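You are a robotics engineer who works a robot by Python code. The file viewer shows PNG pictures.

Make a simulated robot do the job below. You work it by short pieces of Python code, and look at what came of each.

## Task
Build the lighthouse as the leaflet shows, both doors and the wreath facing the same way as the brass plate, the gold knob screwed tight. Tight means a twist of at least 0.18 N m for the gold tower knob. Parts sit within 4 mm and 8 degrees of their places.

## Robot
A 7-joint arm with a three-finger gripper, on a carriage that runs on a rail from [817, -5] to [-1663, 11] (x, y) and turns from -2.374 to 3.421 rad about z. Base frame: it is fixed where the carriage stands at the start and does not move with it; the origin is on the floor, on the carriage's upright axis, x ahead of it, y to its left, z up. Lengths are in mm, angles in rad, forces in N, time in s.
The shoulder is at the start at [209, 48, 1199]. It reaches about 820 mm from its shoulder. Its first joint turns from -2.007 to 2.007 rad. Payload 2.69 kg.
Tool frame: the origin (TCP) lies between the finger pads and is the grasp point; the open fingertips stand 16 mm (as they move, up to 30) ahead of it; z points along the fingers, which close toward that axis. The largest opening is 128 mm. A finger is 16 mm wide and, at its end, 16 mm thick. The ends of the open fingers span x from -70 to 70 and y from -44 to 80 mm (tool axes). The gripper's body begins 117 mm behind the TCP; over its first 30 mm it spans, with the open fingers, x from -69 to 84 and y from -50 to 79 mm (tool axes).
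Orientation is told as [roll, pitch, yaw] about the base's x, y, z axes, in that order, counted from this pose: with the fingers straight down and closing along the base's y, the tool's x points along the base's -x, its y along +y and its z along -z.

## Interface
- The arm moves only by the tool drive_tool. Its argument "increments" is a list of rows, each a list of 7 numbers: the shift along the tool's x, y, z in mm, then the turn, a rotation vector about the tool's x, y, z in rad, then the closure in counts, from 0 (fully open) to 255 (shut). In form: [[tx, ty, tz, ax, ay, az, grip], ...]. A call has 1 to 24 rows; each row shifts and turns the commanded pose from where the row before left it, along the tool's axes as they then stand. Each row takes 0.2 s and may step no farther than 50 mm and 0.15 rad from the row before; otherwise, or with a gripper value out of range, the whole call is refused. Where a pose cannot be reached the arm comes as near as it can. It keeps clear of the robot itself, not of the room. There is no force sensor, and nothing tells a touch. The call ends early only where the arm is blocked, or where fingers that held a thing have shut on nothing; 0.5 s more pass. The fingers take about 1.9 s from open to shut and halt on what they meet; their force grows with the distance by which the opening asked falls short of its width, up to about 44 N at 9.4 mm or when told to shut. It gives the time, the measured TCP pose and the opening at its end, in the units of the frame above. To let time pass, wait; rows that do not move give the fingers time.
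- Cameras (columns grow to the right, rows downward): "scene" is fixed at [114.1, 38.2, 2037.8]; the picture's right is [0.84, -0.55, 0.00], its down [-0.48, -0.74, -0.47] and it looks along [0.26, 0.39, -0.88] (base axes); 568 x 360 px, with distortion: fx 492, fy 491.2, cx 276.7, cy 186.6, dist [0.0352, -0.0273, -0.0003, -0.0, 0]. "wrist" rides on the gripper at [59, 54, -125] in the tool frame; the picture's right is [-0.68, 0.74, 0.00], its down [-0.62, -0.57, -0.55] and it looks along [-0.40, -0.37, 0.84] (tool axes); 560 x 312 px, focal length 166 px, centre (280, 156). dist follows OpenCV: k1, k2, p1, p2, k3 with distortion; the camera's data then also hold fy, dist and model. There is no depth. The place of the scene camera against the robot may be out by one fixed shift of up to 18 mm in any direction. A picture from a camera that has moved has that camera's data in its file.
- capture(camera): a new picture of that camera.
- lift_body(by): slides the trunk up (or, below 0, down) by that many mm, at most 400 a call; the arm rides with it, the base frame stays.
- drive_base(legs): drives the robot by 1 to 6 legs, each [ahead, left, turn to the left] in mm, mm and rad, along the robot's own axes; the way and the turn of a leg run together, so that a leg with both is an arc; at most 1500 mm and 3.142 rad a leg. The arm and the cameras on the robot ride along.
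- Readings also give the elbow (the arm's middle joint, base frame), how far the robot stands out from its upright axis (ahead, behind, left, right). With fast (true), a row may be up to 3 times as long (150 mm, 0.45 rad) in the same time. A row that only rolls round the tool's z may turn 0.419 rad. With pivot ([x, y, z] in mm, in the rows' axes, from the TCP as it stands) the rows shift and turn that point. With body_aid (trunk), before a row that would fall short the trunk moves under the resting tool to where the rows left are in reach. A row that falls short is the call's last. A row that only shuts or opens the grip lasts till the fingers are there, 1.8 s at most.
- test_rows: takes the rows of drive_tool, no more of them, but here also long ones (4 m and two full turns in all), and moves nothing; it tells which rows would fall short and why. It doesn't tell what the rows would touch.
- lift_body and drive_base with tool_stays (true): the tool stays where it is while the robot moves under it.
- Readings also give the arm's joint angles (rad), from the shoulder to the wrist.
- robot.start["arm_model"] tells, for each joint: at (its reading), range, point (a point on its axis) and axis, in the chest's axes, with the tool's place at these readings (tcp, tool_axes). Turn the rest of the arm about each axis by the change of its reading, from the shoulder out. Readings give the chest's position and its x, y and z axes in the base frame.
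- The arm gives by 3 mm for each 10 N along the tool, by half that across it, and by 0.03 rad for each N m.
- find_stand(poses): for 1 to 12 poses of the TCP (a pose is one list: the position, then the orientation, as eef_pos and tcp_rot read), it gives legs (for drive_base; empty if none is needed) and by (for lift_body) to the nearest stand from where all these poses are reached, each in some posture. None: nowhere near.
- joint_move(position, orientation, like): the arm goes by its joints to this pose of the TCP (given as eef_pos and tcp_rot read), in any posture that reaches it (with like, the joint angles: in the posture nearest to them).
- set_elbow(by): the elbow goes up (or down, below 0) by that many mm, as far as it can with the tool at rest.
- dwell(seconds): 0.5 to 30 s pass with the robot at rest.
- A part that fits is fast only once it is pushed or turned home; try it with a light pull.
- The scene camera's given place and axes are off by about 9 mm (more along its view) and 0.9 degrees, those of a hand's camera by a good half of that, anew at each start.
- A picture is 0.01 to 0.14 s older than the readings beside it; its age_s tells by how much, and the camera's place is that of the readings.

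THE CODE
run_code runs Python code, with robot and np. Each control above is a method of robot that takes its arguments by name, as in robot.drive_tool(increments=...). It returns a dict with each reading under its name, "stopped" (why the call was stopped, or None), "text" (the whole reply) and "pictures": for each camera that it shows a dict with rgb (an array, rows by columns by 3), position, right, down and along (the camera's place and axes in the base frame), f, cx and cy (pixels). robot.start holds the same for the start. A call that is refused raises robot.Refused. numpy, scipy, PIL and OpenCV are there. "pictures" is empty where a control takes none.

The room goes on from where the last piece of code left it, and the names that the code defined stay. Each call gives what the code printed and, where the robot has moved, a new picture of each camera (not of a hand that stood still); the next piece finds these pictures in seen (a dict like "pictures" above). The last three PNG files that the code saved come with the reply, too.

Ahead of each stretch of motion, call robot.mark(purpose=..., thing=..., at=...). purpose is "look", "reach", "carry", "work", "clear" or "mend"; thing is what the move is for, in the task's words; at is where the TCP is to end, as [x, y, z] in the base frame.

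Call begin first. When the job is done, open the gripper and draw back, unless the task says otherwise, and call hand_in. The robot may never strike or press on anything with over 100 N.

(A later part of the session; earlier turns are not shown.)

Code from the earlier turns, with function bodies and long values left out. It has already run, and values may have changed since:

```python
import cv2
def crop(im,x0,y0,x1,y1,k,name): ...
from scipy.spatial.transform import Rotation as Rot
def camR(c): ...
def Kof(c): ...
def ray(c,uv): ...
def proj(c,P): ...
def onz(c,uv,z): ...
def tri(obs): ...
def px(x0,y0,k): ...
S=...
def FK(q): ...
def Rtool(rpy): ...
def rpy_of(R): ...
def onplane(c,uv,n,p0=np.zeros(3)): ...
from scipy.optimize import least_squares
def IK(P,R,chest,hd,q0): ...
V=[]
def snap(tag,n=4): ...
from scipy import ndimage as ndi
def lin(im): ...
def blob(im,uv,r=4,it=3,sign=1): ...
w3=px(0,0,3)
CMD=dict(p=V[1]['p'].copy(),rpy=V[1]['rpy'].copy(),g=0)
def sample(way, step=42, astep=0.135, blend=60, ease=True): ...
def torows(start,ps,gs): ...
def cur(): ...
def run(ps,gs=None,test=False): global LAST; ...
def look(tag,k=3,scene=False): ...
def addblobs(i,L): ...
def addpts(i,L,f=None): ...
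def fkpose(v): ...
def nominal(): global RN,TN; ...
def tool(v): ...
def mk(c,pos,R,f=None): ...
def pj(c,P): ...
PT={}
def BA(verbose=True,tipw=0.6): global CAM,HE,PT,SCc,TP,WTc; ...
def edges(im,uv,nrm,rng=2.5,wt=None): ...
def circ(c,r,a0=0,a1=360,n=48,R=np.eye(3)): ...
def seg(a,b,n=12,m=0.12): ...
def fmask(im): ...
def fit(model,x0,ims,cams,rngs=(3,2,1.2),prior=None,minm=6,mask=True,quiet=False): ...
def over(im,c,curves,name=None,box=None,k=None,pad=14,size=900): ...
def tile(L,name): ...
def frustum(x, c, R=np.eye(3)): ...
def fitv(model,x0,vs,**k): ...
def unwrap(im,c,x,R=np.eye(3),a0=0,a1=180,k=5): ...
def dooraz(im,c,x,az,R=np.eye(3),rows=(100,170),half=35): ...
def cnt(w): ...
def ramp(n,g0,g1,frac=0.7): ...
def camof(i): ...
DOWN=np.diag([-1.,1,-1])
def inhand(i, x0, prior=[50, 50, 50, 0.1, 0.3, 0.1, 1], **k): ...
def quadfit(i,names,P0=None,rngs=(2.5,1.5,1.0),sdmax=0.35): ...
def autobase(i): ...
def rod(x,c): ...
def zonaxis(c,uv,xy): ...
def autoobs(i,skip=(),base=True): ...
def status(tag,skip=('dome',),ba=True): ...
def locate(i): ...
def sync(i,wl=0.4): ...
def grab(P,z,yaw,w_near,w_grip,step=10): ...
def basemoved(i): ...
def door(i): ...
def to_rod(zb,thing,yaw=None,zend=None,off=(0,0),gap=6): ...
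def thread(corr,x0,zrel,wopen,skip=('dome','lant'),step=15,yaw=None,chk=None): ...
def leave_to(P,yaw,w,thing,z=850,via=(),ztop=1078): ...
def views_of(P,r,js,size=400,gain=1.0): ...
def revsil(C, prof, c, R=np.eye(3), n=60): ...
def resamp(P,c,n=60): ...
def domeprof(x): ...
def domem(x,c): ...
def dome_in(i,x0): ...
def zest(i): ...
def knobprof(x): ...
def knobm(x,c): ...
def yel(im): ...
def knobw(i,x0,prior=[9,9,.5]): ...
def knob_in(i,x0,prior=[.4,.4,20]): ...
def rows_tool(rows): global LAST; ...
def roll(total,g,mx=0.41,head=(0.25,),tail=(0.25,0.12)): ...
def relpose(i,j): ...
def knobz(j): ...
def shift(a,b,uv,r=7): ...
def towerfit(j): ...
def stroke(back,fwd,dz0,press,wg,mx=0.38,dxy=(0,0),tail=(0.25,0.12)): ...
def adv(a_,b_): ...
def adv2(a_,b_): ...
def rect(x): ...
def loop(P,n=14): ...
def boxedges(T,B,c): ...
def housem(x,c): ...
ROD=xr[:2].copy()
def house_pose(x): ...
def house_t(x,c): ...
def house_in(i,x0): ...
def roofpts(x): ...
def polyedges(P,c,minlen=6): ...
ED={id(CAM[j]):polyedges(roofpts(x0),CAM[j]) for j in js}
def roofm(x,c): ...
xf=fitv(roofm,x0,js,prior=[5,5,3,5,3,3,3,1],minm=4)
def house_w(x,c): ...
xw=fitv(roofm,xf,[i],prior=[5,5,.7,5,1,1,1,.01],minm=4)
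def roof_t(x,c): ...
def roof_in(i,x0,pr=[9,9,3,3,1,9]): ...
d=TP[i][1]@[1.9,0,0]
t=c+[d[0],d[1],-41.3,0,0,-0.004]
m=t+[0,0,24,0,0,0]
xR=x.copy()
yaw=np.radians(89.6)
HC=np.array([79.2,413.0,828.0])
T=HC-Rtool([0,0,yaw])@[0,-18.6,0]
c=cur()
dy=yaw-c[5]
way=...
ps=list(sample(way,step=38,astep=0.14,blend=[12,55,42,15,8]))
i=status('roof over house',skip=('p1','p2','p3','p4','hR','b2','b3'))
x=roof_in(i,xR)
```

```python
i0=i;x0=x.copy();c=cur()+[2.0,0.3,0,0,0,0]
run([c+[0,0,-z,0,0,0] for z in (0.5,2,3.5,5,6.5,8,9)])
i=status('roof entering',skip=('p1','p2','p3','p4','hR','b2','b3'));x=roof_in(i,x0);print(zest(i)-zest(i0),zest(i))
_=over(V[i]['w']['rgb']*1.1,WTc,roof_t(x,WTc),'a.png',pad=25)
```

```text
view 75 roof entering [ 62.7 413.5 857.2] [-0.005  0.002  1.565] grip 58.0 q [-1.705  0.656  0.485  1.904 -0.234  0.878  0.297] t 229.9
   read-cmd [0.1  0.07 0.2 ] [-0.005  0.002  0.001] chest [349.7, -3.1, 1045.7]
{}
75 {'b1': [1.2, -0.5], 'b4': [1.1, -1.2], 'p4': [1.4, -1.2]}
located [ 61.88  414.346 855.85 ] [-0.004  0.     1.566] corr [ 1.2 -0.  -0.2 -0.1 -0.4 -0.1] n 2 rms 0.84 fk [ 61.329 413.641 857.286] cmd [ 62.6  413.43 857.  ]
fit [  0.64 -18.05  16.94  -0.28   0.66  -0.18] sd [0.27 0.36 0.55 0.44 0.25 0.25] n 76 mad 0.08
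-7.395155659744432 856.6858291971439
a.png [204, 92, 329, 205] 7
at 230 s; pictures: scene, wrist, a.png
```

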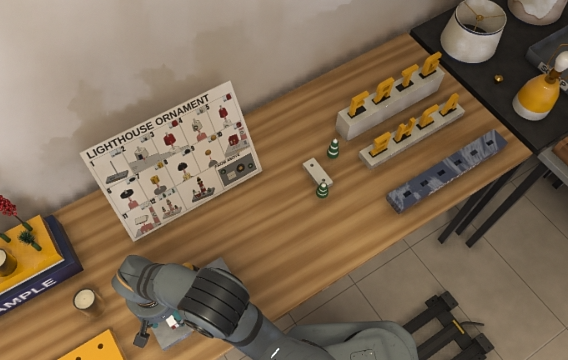

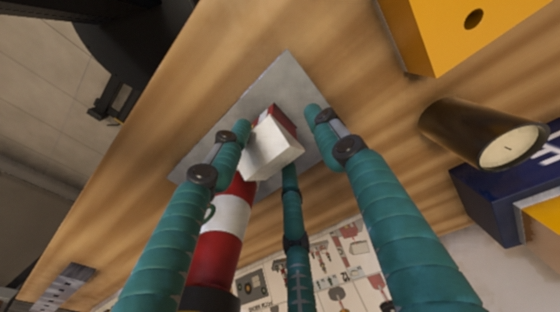

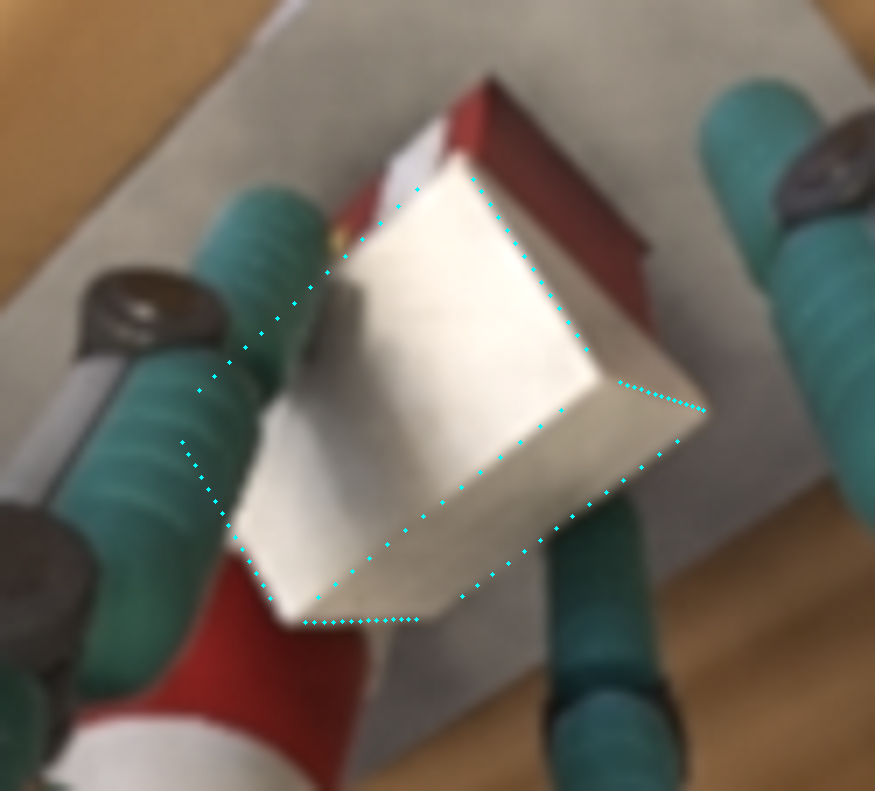

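```python
robot.mark(purpose='work',thing='white roof',at=[61,413.2,850])
i0=i;x0=x.copy();c=cur()+[-0.7,-0.4,0,0,0,0]
run([c+[0,0,-z,0,0,0] for z in (1,3,5,7,8.5,9.5)])
i=status('roof home',skip=('p1','p2','p3','p4','hR','b2','b3'));x=roof_in(i,x0);print(zest(i)-zest(i0),zest(i))
_=over(V[i]['w']['rgb']*1.1,WTc,roof_t(x,WTc),'a.png',pad=25)
for j in (13,23,33,38,39): locate(j)
tB=tri([(SCc,S['treeB_tip'][0]),(CAM[43],w3(683,68)),(CAM[23],w3(503,113)),(CAM[38],w3(172,177)),(CAM[71],w3(1015,809))]);print(tB)
tA=tri([(SCc,S['treeA_tip'][0]),(CAM[23],w3(411,604)),(CAM[28],w3(626,890)),(CAM[38],w3(27,638)),(CAM[1],w3(762,477))]);print(tA)
tile(views_of(np.array([*tB[0][:2],800]),75,[71,18,28],size=520,gain=1.4),'b.png')
tile(views_of(np.array([*tA[0][:2],815]),90,[71,38,28],size=520,gain=1.4),'c.png')
```

```text
view 76 roof home [ 61.3 412.8 851.8] [-0.005  0.002  1.565] grip 58.0 q [-1.709  0.658  0.501  1.909 -0.229  0.853  0.307] t 231.1
   read-cmd [-0.6  -0.23  4.3 ] [-0.005  0.002  0.001] chest [350.1, -3.6, 1045.9]
{}
76 {'b1': [0.4, -0.3], 'b4': [-0.1, -0.7], 'p4': [0.0, -1.1]}
located [ 61.356 413.092 850.476] [-0.002 -0.     1.563] corr [ 0.3  0.3 -0.1  0.  -0.2 -0.6] n 2 rms 0.41 fk [ 60.478 413.519 850.766] cmd [ 61.9  413.03 847.5 ]
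fit [  0.34 -18.35  17.55  -0.32   0.58  -0.02] sd [0.29 0.33 0.56 0.41 0.27 0.26] n 75 mad 0.1
-5.725509194783626 850.9603200023603
a.png [204, 92, 328, 205] 7
located [355.697 556.055 846.236] [ 0.001 -0.002  2.364] corr [ 0.9  0.6 -0.5 -0.2  2.5 -0.4] n 4 rms 0.99 fk [355.131 556.052 814.007] cmd [358.573 557.941 850.   ]
located [554.85  605.17  847.182] [-0.004  0.003  1.903] corr [-0.1  0.2  2.4  0.1 -0.4  1.6] n 2 rms 1.8 fk [555.715 605.273 812.274] cmd [555.195 604.275 846.   ]
located [548.602 673.76  837.226] [0.004 0.003 2.155] corr [0. 0. 0. 0. 0. 0.] n 0 rms 0.0 fk [549.19  674.308 804.817] cmd [547.5 674.5 837. ]
located [471.938 591.029 828.941] [ 0.001 -0.     2.151] corr [-0.6  0.4 -0.3  0.1  0.5  0.7] n 1 rms 0.61 fk [471.369 591.971 795.307] cmd [472.2 593.  832. ]
located [469.519 594.538 796.781] [0.   0.   2.15] corr [0. 0. 0. 0. 0. 0.] n 0 rms 0.0 fk [470.329 593.362 764.055] cmd [471.848 593.195 795.2  ]
(array([591.38 , 503.947, 836.111]), [array([0.03, 0.93]), array([-1.36, -1.98]), array([-0.09,  0.17]), array([0.13, 1.53]), array([0.87, 0.47])])
(array([694.648, 593.896, 862.064]), [array([0.03, 0.94]), array([ 1.02, -0.91]), array([0.22, 0.38]), array([-0.31,  1.09]), array([0.2 , 1.09])])
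at 231 s; pictures: scene, wrist, a.png, b.png, c.png
```

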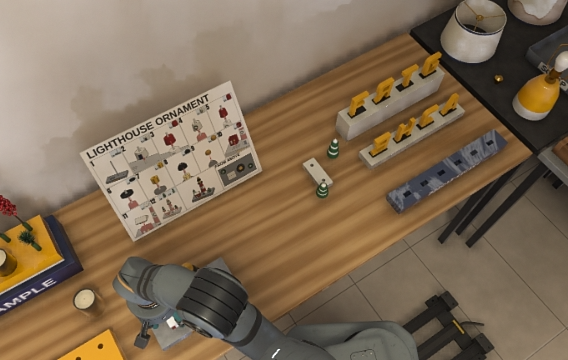

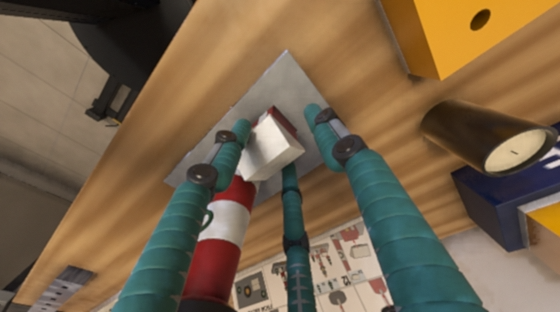

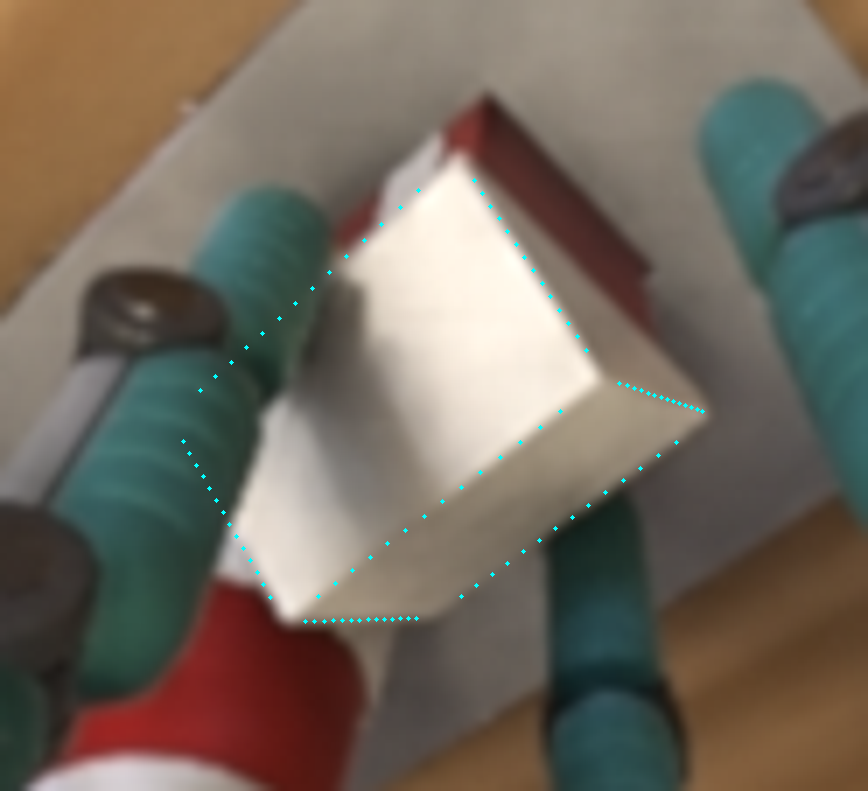

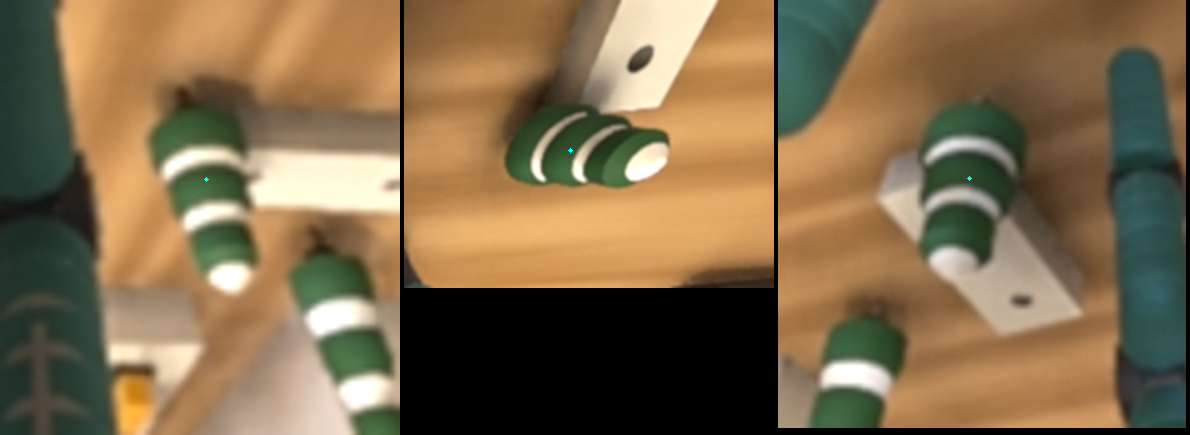

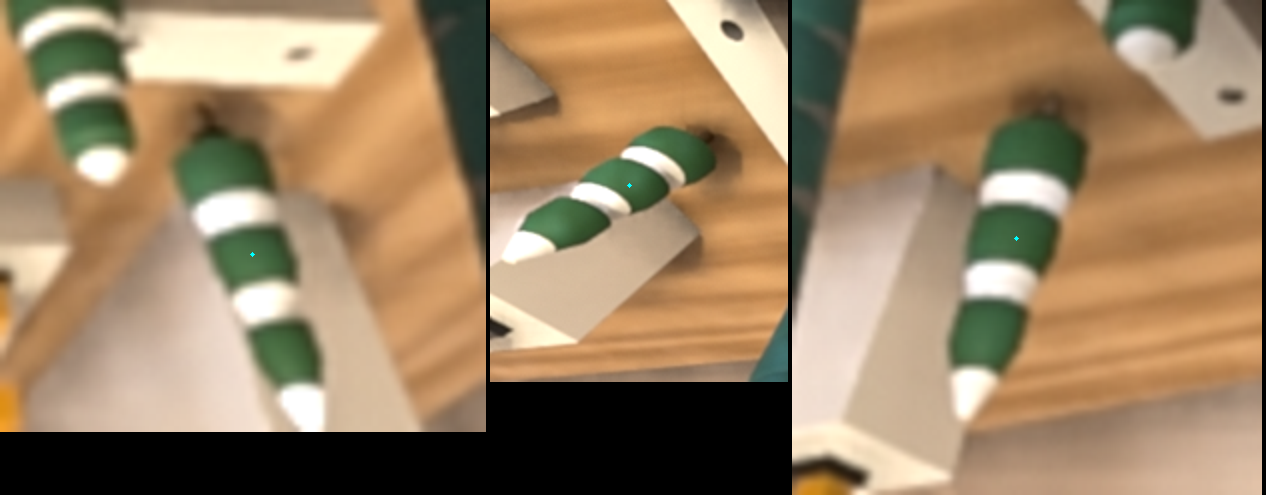

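```python
def green(im):
    a=np.asarray(im,float);return np.clip(((a[...,1]-a[...,0])/(a[...,1]+a[...,0]+6)+0.03)/0.23,0,1)
def treeprof(t):
    # z0, step, cyl height, r1,r2,r3, top z, slope1, slope2, white fraction
    z0,st,hc,r1,r2,r3,zt,s1,s2,wf=t;L=[]
    for k,(r,sl) in enumerate(((r1,s1),(r2,s2))):
        zb=z0+k*st
        for z in np.linspace(zb,zb+st,28): L.append((r-sl*max(0,z-zb-hc),z,0 if z>zb+wf*st else 1))
        L.append((r-sl*max(0,wf*st-hc),zb+wf*st+1e-6,0))
    zb=z0+2*st;sl=(r3-1.2)/(zt-zb-hc)
    for z in np.linspace(zb,zt,36): L.append((r3-sl*max(0,z-zb-hc),z,0 if z>zb+wf*st else 1))
    L.append((r3-sl*max(0,wf*st-hc),zb+wf*st+1e-6,0))
    return sorted(L,key=lambda e:e[1])
AA=np.linspace(0,2*np.pi,32,endpoint=False);UC=np.c_[np.cos(AA),np.sin(AA),0*AA]
def rtree(c,B,R,t,box,ss=6):
    x0,y0,x1,y1=box;o=np.zeros(((y1-y0)*ss,(x1-x0)*ss),np.uint8);pr=treeprof(t)
    U=pj(c,np.array(B)+np.vstack([UC*r+[0,0,z] for r,z,g in pr])@R.T).reshape(len(pr),-1,2)
    for u,(r,z,g) in zip(U,pr):
        m=u.mean(0);u=m+(u-m)*(1-0.6/ss/np.maximum(np.linalg.norm(u-m,axis=1,keepdims=True),.3))
        cv2.fillConvexPoly(o,np.round((((u+.5-[x0,y0])*ss)-.5)*16).astype(np.int32),255*g,cv2.LINE_AA,4)
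    return cv2.GaussianBlur(cv2.resize(o.astype(np.float32)/255,(x1-x0,y1-y0),interpolation=cv2.INTER_AREA),(0,0),0.85)
def tbox(c,B,R,h,shape):
    u=pj(c,np.array(B)+np.vstack([UC*19+[0,0,12],UC*11+[0,0,h*.8],UC*3+[0,0,h]])@R.T)
    return [int(max(0,u[:,0].min()-2)),int(max(0,u[:,1].min()-2)),int(min(shape[1],u[:,0].max()+4)),int(min(shape[0],u[:,1].max()+4))]
def fit_tree(xy,t0,js):
    bx={j:tbox(CAM[j],[*xy,764],np.eye(3),t0[6],CAM[j]['rgb'].shape) for j in js};G={j:green(CAM[j]['rgb'])[bx[j][1]:bx[j][3],bx[j][0]:bx[j][2]] for j in js}
    x0=np.r_[xy,t0,np.zeros(2*len(js))];sc_=np.r_[.2,.2,.3,.2,.4,.15,.15,.15,.6,.03,.03,.015,[.15]*(2*len(js))]
    def one(x,n,j):
        c=dict(CAM[j]);c['cx']+=x[12+2*n];c['cy']+=x[13+2*n];return rtree(c,[x[0],x[1],764],np.eye(3),x[2:12],bx[j])
    def f(x,only=None,base=None):
        r=[(one(x,n,j)-G[j]).ravel() if only in (None,n) else base[n] for n,j in enumerate(js)]
        return r+[x[12:]*3,(x[8:9]-t0[6])*2]
    x=x0.copy()
    for it in range(8):
        b_=f(x);r=np.concatenate(b_);J=[]
        for k in range(len(x)):
            e=np.zeros(len(x));e[k]=sc_[k];on=None if k<12 else (k-12)//2
            J.append((np.concatenate(f(x+e,on,b_))-np.concatenate(f(x-e,on,b_)))/2)
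        J=np.array(J).T;x=x-sc_*np.clip(np.linalg.solve(J.T@J+0.02*np.eye(len(x)),J.T@r),-5,5)
    print(x.round(2),np.sqrt(np.mean(r**2)))
    return x,[cv2.resize((np.dstack([G[j],one(x,n,j),G[j]])*255).astype(np.uint8),None,fx=4,fy=4) for n,j in enumerate(js)]
xB,L=fit_tree([591.4,504],[15,16,4,17.5,14,10.5,73,.45,.45,.75],['S',3,18,23,28,38,71]);tile(L,'b.png')
xA,L=fit_tree([694.6,593.9],[15,24,6,17.5,14,10.5,99.5,.3,.3,.75],['S',1,23,28,33,38,71]);tile(L,'c.png')
```

```text
[591.35 503.62  20.94  17.13   7.32  16.98  13.57   9.93  74.05   0.42   0.49   0.65   0.03  -0.01  -0.07  -0.39   0.87  -0.66   0.2   -0.18   0.06
  -0.21   0.31  -0.6   -0.03  -0.22] 0.12985397808624935
[695.84 594.17  19.87  25.31   9.21  16.03  12.78   9.79  99.44   0.05   0.14   0.66   0.05  -0.02  -0.06  -0.14  -0.39   0.63  -0.25  -0.12   0.89
   0.06  -0.32  -0.19  -0.14   0.04] 0.17686848462543778
at 231 s; pictures: b.png, c.png
```

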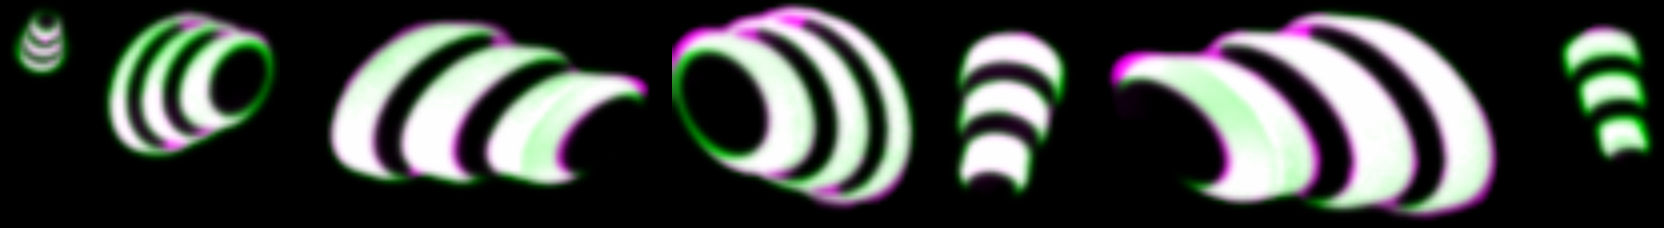

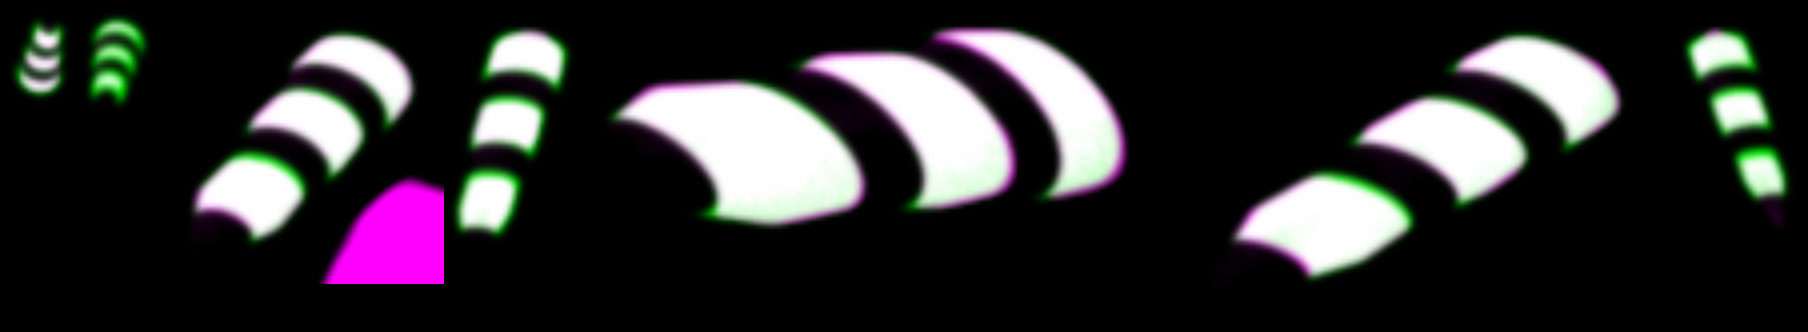

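```python
robot.mark(purpose='clear',thing='white roof',at=[50,413,1080])
c=cur()+[0,0,3.0,0,0,0]
run([c,c],[CMD['g'],cnt(76)])
i=status('roof released',skip=('p1','p2','p3','p4','hR','b2','b3'));x=roof_in(i,x);print('roof',TP[i][0]+TP[i][1]@x[:3])
crop(V[i]['w']['rgb'],190,50,370,260,5,'c.png')
yawB=np.radians(132.6);c=cur();dy=yawB-c[5];T=xB[:2]
way=[c,c+[0,0,35,0,0,0],[52,413.5,930,0,0,c[5]],[50,413.5,1085,0,0,c[5]],[300,450,1085,0,0,c[5]+0.4*dy],[T[0],T[1],970,0,0,yawB],[T[0],T[1],876,0,0,yawB]]
ps=sample(way,step=42,astep=0.14,blend=[10,15,40,70,50]);print(len(ps))
robot.mark(purpose='reach',thing='short tree',at=[float(T[0]),float(T[1]),826])
run(ps,list(np.interp(np.arange(len(ps)),[7,14],[CMD['g'],cnt(56)])))
i=status('over tree B',skip=('p1','p2','p3','p4','hL','b1','b4','hR','b2','b3'))
def tree_in(i,t,x0,tilt=True,zp=1.0,show=None):
    # foot position in the tool frame and tilt (deg about tool x, y)
    im=V[i]['w']['rgb'];x0=np.array(x0,float);Rr=lambda x:Rot.from_rotvec(np.radians([x[3],x[4],0])).as_matrix()@DOWN
    bx=tbox(WTc,x0[:3],DOWN,t[6],im.shape);sl=np.s_[bx[1]:bx[3],bx[0]:bx[2]];G=green(im)[sl]
    r_,g_,b_=[im[...,k] for k in range(3)];Wt=1.0-ndi.binary_dilation((g_>1.2*r_)&(b_>0.80*g_)&(b_>1.15*r_),iterations=2)[sl]
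    pr=np.array([5,5,zp,*([3,3] if tilt else [.1,.1])])
    f=lambda x:np.r_[((rtree(WTc,x[:3],Rr(x),t,bx)-G)*Wt).ravel(),0.4*(x-x0)/pr]
    x=x0.copy();sc_=np.array([.2,.2,.3,.3,.3])
    for it in range(7):
        r=f(x);J=np.array([(f(x+e)-f(x-e))/2 for e in np.diag(sc_)]).T;x=x-sc_*np.clip(np.linalg.solve(J.T@J,J.T@r),-8,8)
    print('tree foot',x.round(2),'sd',(0.4*sc_*np.sqrt(np.diag(np.linalg.inv(J.T@J)))).round(2),'rms',np.sqrt(np.mean(r**2)).round(3))
    if show:
        R_=Rr(x);cs=[circ(x[:3]+R_[:,2]*(t[0]+k*t[1]),t[3+k],n=30,R=R_) for k in range(3)]+[np.array([x[:3]+R_[:,2]*t[6]])]
        tile([over(im*1.3,WTc,cs,pad=22,size=800),cv2.resize((np.dstack([G*Wt,rtree(WTc,x[:3],R_,t,bx),G*Wt])*255).astype(np.uint8),None,fx=10,fy=10)],show)
    return x
tBp=xB[2:12];tAp=xA[2:12]
x=tree_in(i,tBp,[0,0,zest(i)-764,0,0],tilt=False,zp=0.3,show='b.png')
```

```text
view 77 roof released [ 61.8 413.3 849.8] [-0.005  0.002  1.565] grip 76.2 q [-1.709  0.658  0.501  1.913 -0.229  0.85   0.309] t 232.0
   read-cmd [-0.1   0.27 -0.7 ] [-0.005  0.002  0.001] chest [349.8, -3.2, 1045.7]
{'hL': [-0.2, -0.9]}
77 {'b4': [1.0, 0.1], 'p3': [3.4, -0.8], 'p4': [-1.0, -2.9]}
located [ 61.165 412.438 849.998] [-0.004 -0.002  1.565] corr [ 0.3 -0.1  1.7  0.3 -0.   0.8] n 2 rms 1.42 fk [ 61.118 412.722 850.041] cmd [ 61.9  413.03 850.5 ]
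fit [  0.3  -18.21  16.44  -0.98   0.42  -0.16] sd [0.26 0.33 0.5  0.41 0.21 0.21] n 94 mad 0.1
roof [ 79.436 412.058 833.634]
23
view 78 over tree B [590.8 505.9 875.8] [0.    0.007 2.318] grip 55.5 q [-0.501  0.574  0.489  1.798 -0.274  1.    -1.611] t 237.1
   read-cmd [-0.552  2.277 -0.2  ] [0.    0.007 0.004] chest [349.7, -3.2, 1045.9]
{'blk1': [0.5, 0.2]}
78 {}
located [590.376 506.103 876.443] [0.001 0.005 2.318] corr [ 0.6 -0.2 -0.1 -0.2 -0.3 -0.7] n 1 rms 0.51 fk [591.436 505.974 876.219] cmd [591.352 503.623 876.   ]
tree foot [  1.8    1.35 112.65   0.07  -0.08] sd [0.14 0.13 0.29 0.1  0.1 ] rms 0.15
at 237 s; pictures: scene, wrist, c.png, a.png, b.png
```

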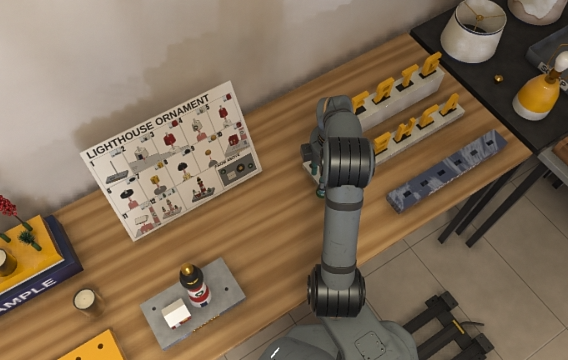

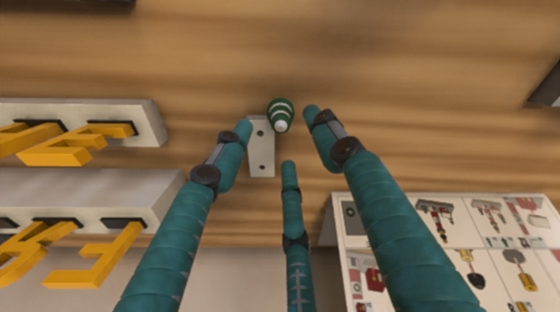

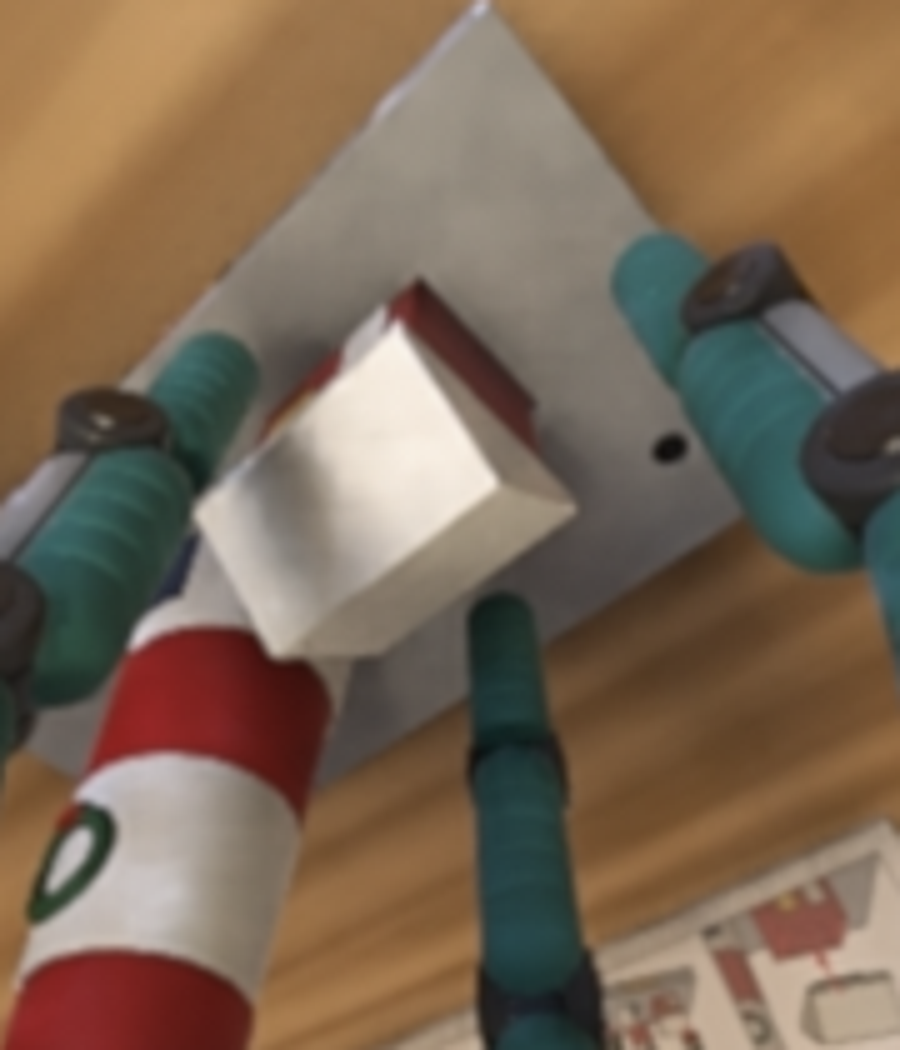

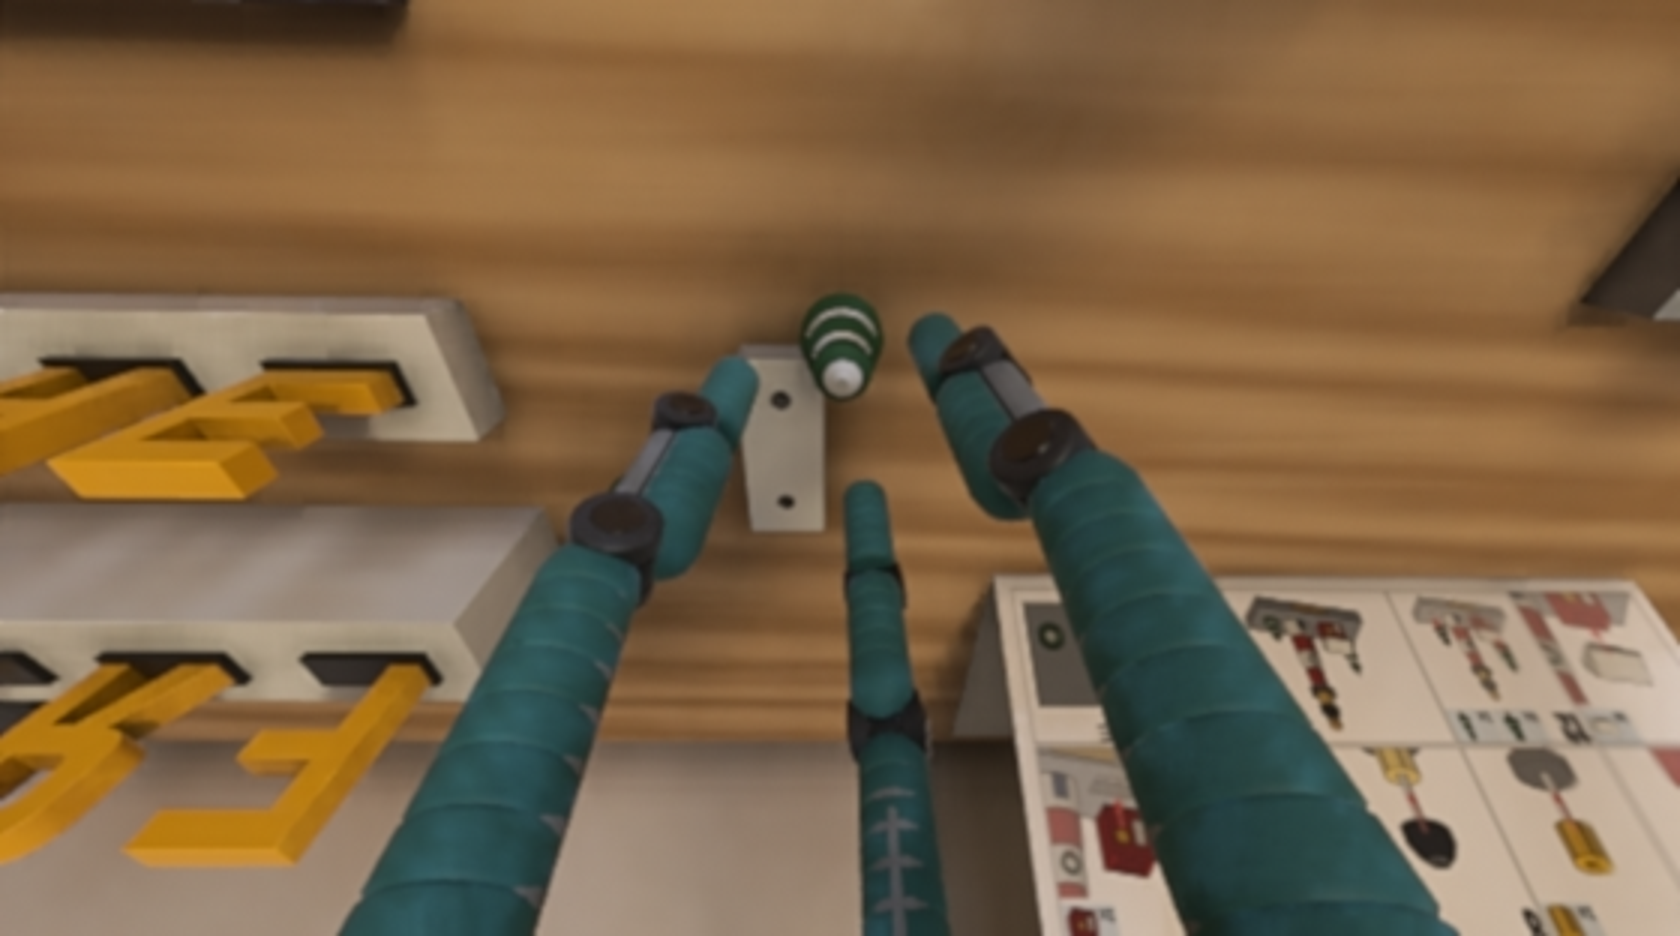

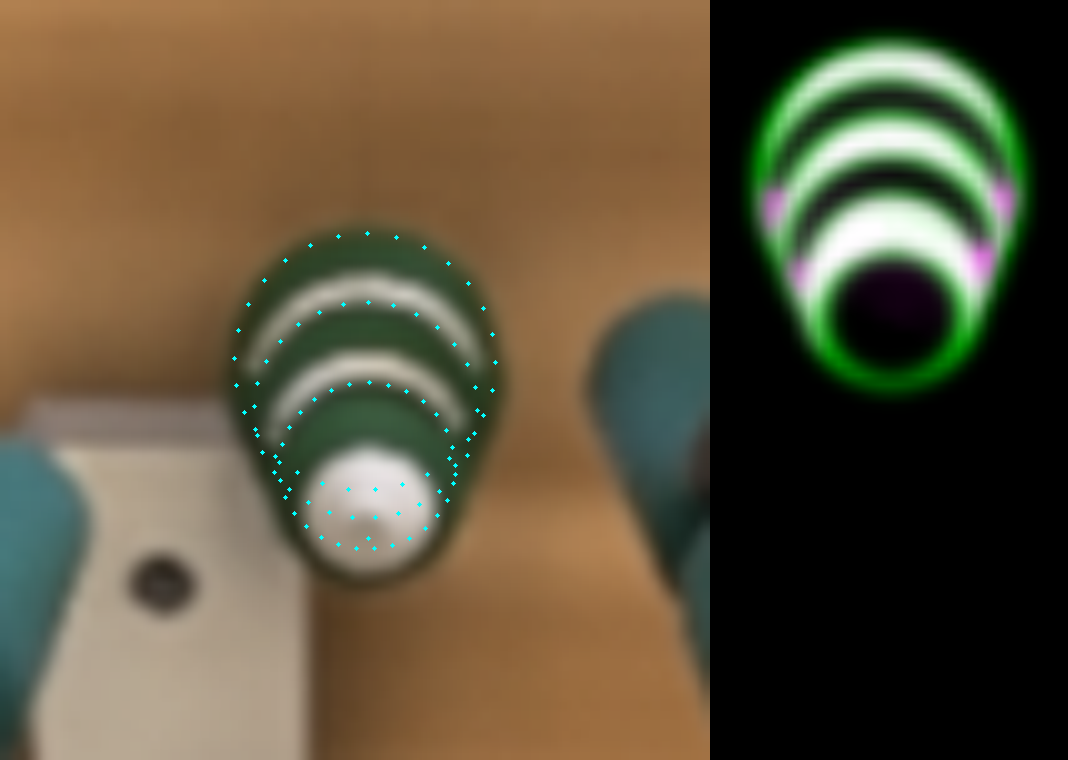

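```python
def pick_tree(i,x,t,zg,wgrip):
    c=cur();d=TP[i][1]@[x[0],x[1],0];tt=c+[d[0]*0.8,d[1]*0.8,zg-zest(i),0,0,0];m=tt.copy();m[2]=c[2]-16
    run(sample([c,m,tt],step=11,blend=8))
    i=status('around tree',ba=False);x=tree_in(i,t,[0,0,zest(i)-764,0,0],tilt=False,zp=0.3,show='b.png')
    if np.hypot(*x[:2])>4: print('off');return i,x,None
    dz=np.clip(zest(i)-zg,-2,2)
    rows_tool([[x[0],x[1],dz,0,0,0,cnt(44)],[0,0,0,0,0,0,cnt(35)],[0,0,0,0,0,0,cnt(wgrip)]])
    i=status('tree gripped',ba=False);x2=tree_in(i,t,[0,0,x[2]-dz,0,0],zp=0.5,show='a.png')
    return i,x,x2
i,x,xg=pick_tree(i,x,tBp,826.5,21)
```

```text
view 79 around tree [590.3 503.4 825.9] [0.001 0.007 2.318] grip 55.3 q [-0.522  0.606  0.59   1.868 -0.216  0.799 -1.562] t 238.7
   read-cmd [-1.242  1.569 -0.417] [0.001 0.007 0.004] chest [349.9, -3.1, 1045.9]
tree foot [-0.15 -1.27 63.06  0.11 -0.09] sd [0.13 0.12 0.27 0.09 0.09] rms 0.107
view 80 tree gripped [592.7 503.3 826.5] [0.    0.007 2.318] grip 28.6 q [-0.517  0.602  0.592  1.861 -0.218  0.805 -1.564] t 240.0
   read-cmd [ 0.325  0.501 -0.107] [0.    0.007 0.004] chest [349.8, -3.2, 1045.9]
tree foot [-1.36 -0.02 63.5   0.44 -2.13] sd [0.25 0.32 0.44 0.34 0.28] rms 0.084
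at 240 s; pictures: scene, wrist, b.png, a.png
```

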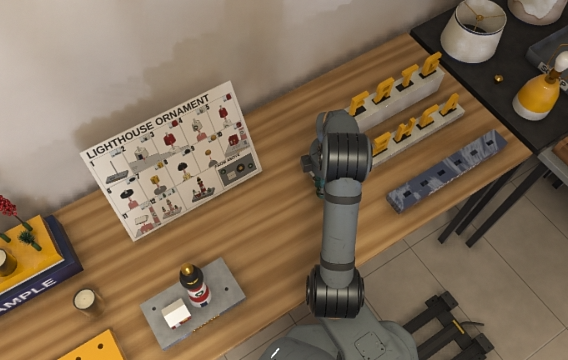

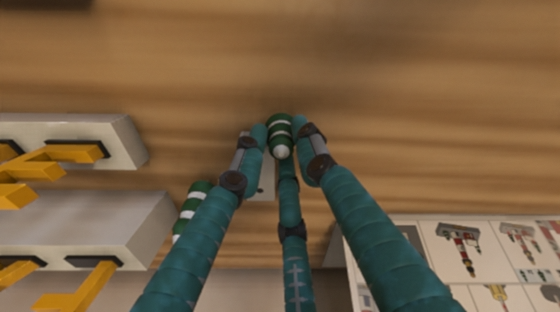

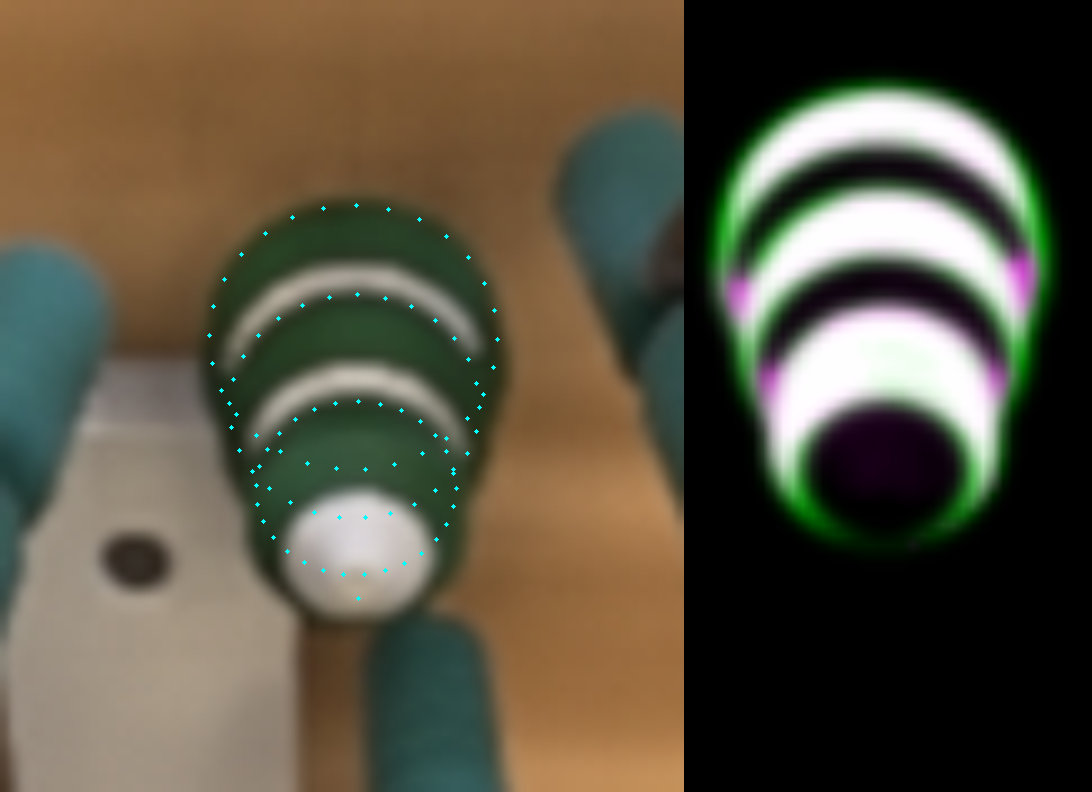

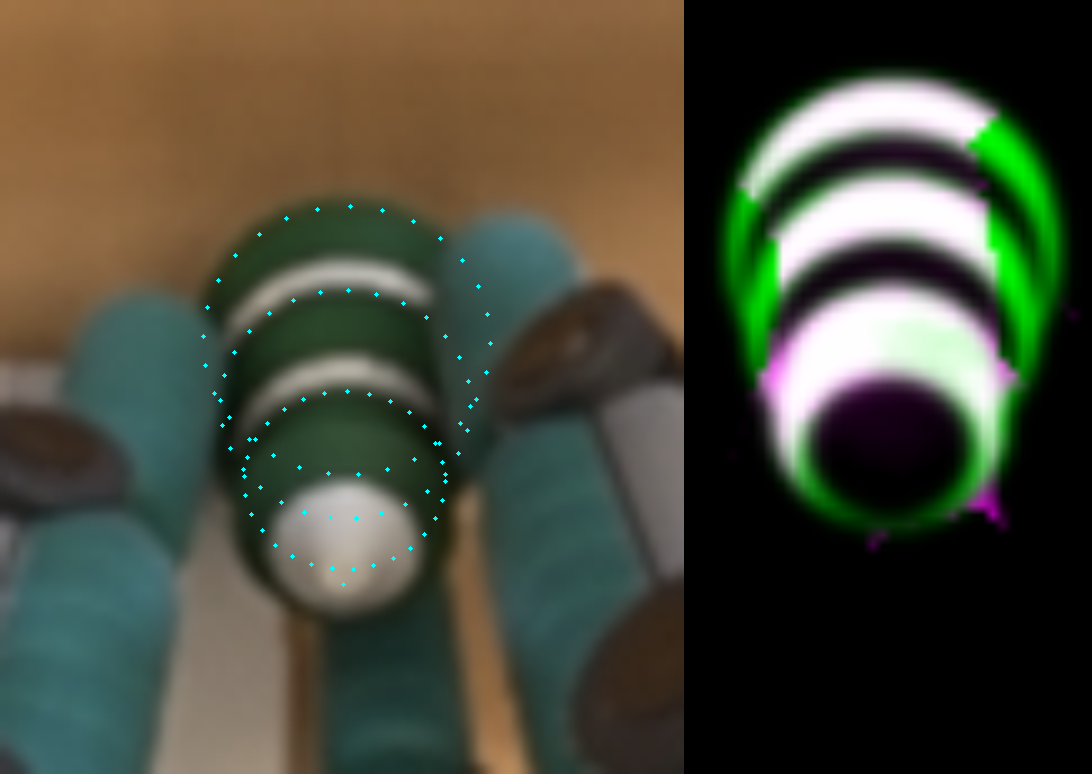

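```python
HR=PT['hR'].copy();u=(HR[:2]-ROD);print(np.linalg.norm(u));u=u/np.linalg.norm(u)
robot.mark(purpose='carry',thing='short tree',at=[220,407.5,835])
c=cur();way=[c,c+[0,0,75,0,0,0],[*(HR[:2]+u*75),885,0,0,c[5]]]
ps=list(sample(way,step=36,blend=[35]));ps.insert(0,0.7*c+0.3*ps[0])
run(ps)
i=status('tree B on the way',skip=('p1','p2','p3','p4','hL'));xg=tree_in(i,tBp,[0,0,63.2,0,0],zp=0.3,show='b.png')
```

```text
69.29081912496994
view 81 tree B on the way [288.2 387.6 884.2] [-0.002  0.     2.317] grip 28.6 q [-1.161  0.639  0.03   2.473 -0.194  0.74  -0.944] t 243.3
   read-cmd [-0.545  1.367 -0.8  ] [-0.002  0.     0.003] chest [349.8, -3.3, 1045.3]
{'blk1': [0.0, -0.1], 'hR': [-0.4, 0.3]}
81 {'b3': [-0.6, 0.3], 'b4': [0.0, 0.2], 'p3': [0.3, 0.2]}
located [289.019 386.529 884.722] [-0.003  0.001  2.315] corr [-0.5 -0.3 -0.1  0.2 -1.  -0.3] n 4 rms 0.5 fk [288.547 387.608 885.499] cmd [288.745 386.233 885.   ]
tree foot [-2.17 -0.64 63.52  1.2  -3.01] sd [0.24 0.29 0.28 0.31 0.26] rms 0.129
at 243 s; pictures: scene, wrist, a.png, b.png
```

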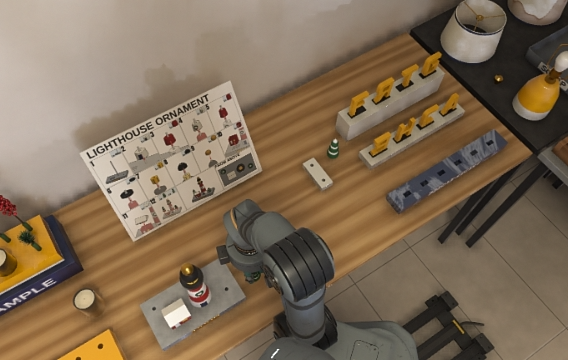

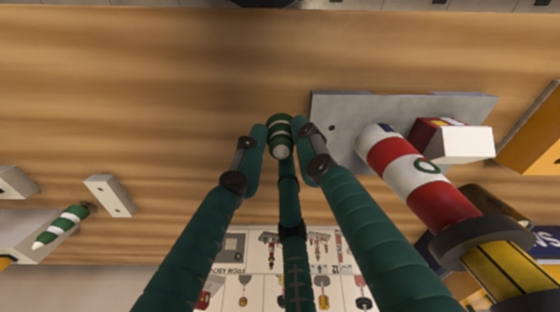

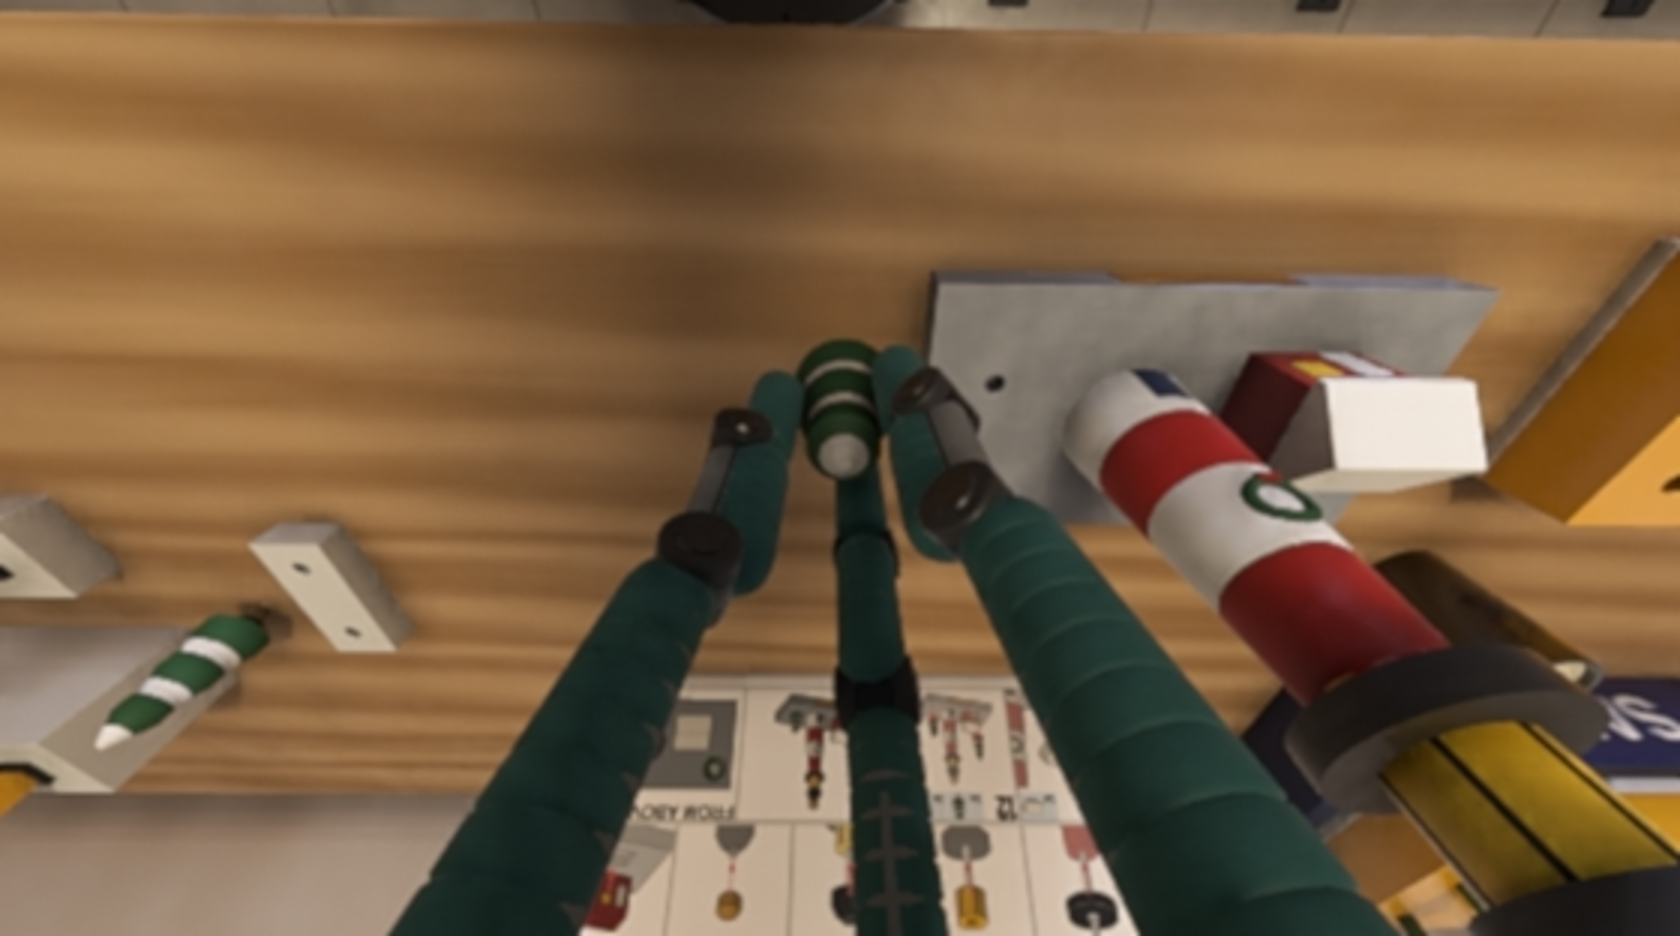

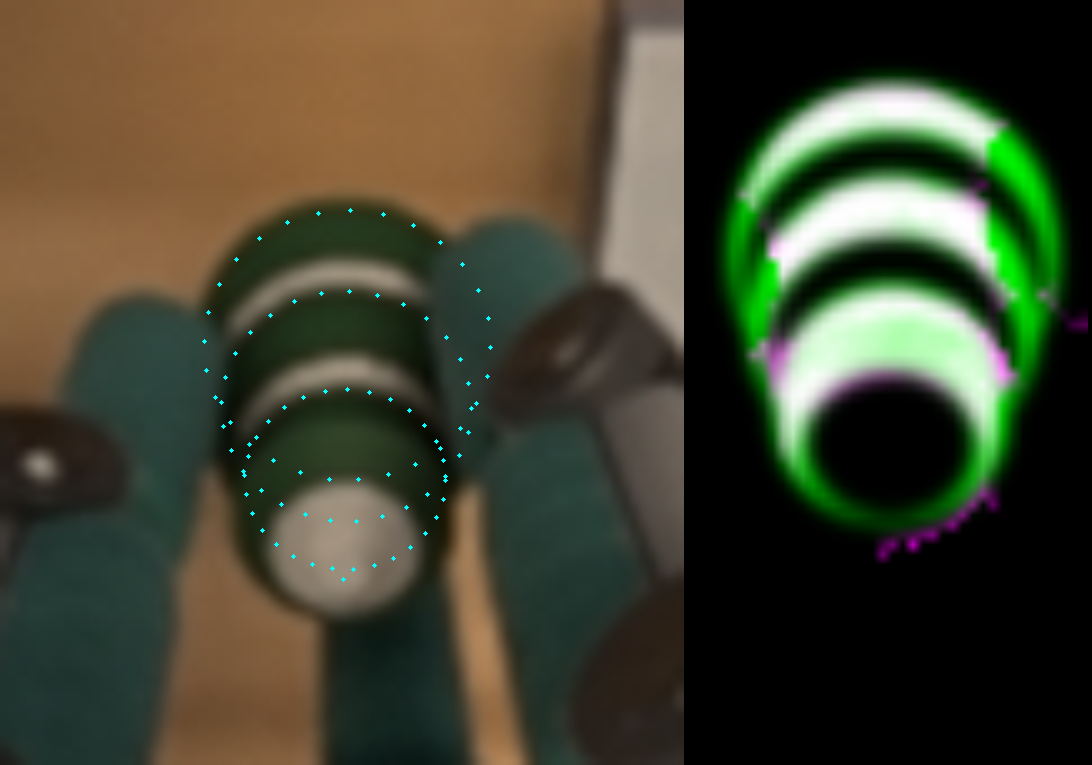

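```python
def shift2(a,b,uv,rx,ry):
    u,v=int(round(uv[0])),int(round(uv[1]));A=np.log(a[v-ry:v+ry+1,u-rx:u+rx+1,0].astype(float)+20)
    g=ndi.spline_filter(np.log(b[...,0].astype(float)+20));Y,X=np.mgrid[v-ry:v+ry+1,u-rx:u+rx+1]
    def f(d): return (ndi.map_coordinates(g,[Y+d[1],X+d[0]],order=3,prefilter=False,mode='mirror')*d[2]+d[3]+d[4]*(X-u)+d[5]*(X-u)**2-A).ravel()
    return least_squares(f,[0,0,1,0,0,0],x_scale='jac').x[:2]
def lean(ia,ib,x,t):
    A=V[ia]['w']['rgb'];B=V[ib]['w']['rgb'];e=WTc['position'][:2]/np.linalg.norm(WTc['position'][:2]);H=[];D=[]
    for h,r_,rx,ry in ((t[0],t[3]-1,8,3),(t[0]+0.85*t[1],t[4],7,4),(t[0]+1.85*t[1],t[5],7,4),(t[0]+2.7*t[1],0,9,9)):
        X=np.array([x[0]+e[0]*r_,x[1]+e[1]*r_,x[2]-h]);u=pj(WTc,X)[0];d=shift2(A,B,u,rx,ry);m=(onz(WTc,u+d,X[2])-onz(WTc,u,X[2]))[:2]
        print(' h',round(h,1),u.round(0),d.round(2),'mm',m.round(2));H.append(h);D.append(m)
    k=np.polyfit(H,np.array(D),1,w=[.6,1,1,1.3]);print(' foot',np.array(x[:2])+k[1],'lean deg',np.degrees(k[0]));return np.array(x[:2])+k[1],k[0]
x79=x.copy()
lean(79,80,x79,tBp);lean(79,81,x79,tBp)
d=relpose(79,80);p0,R0_=TP[79];R=Rot.from_rotvec(d[3:]/1000).as_matrix()@R0_
print('foot if it stayed',R.T@(R0_@x79[:3]-d[:3]),'vertical in tool',np.degrees(R0_.T@[0,0,1])[:2])
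# hole size
xhole=fitv(lambda x,c:[circ([x[0],x[1],789.2],x[2],n=24)],[*HR[:2],4.3],[11,12,22,64,81])
tile(views_of(np.array([*xA[:2],770]),30,[81,38,28,13],size=380,gain=1.5),'a.png')
```

```text
h 20.9 [279. 115.] [ 0.92 -1.  ] mm [0.14 1.38]
 h 35.5 [280. 123.] [ 1.04 -1.48] mm [0.44 1.72]
 h 52.6 [280. 135.] [ 0.68 -1.89] mm [0.95 1.66]
 h 67.2 [280. 154.] [ 0.51 -2.14] mm [1.28 1.73]
 foot [-0.585  0.211] lean deg [1.469 0.22 ]
 h 20.9 [279. 115.] [ 0.91 -0.83] mm [0.02 1.26]
 h 35.5 [280. 123.] [ 0.99 -1.49] mm [0.47 1.69]
 h 52.6 [280. 135.] [ 0.76 -1.91] mm [0.91 1.72]
 h 67.2 [280. 154.] [ 0.66 -1.87] mm [1.   1.65]
 foot [-0.375  0.185] lean deg [1.092 0.211]
relpose mm,mrad [ 1.15  0.59 -0.45 -0.38 -0.9   0.26] n 24 mad 0.083 => twist Nm -0.009 dq [ 0.005 -0.004  0.002 -0.007 -0.002  0.006 -0.002]
foot if it stayed [-0.551  0.004 62.61 ] vertical in tool [0.247 0.093]
fit [217.24 408.56   3.99] sd [0.08 0.08 0.06] n 120 mad 0.2
at 243 s; pictures: a.png
```

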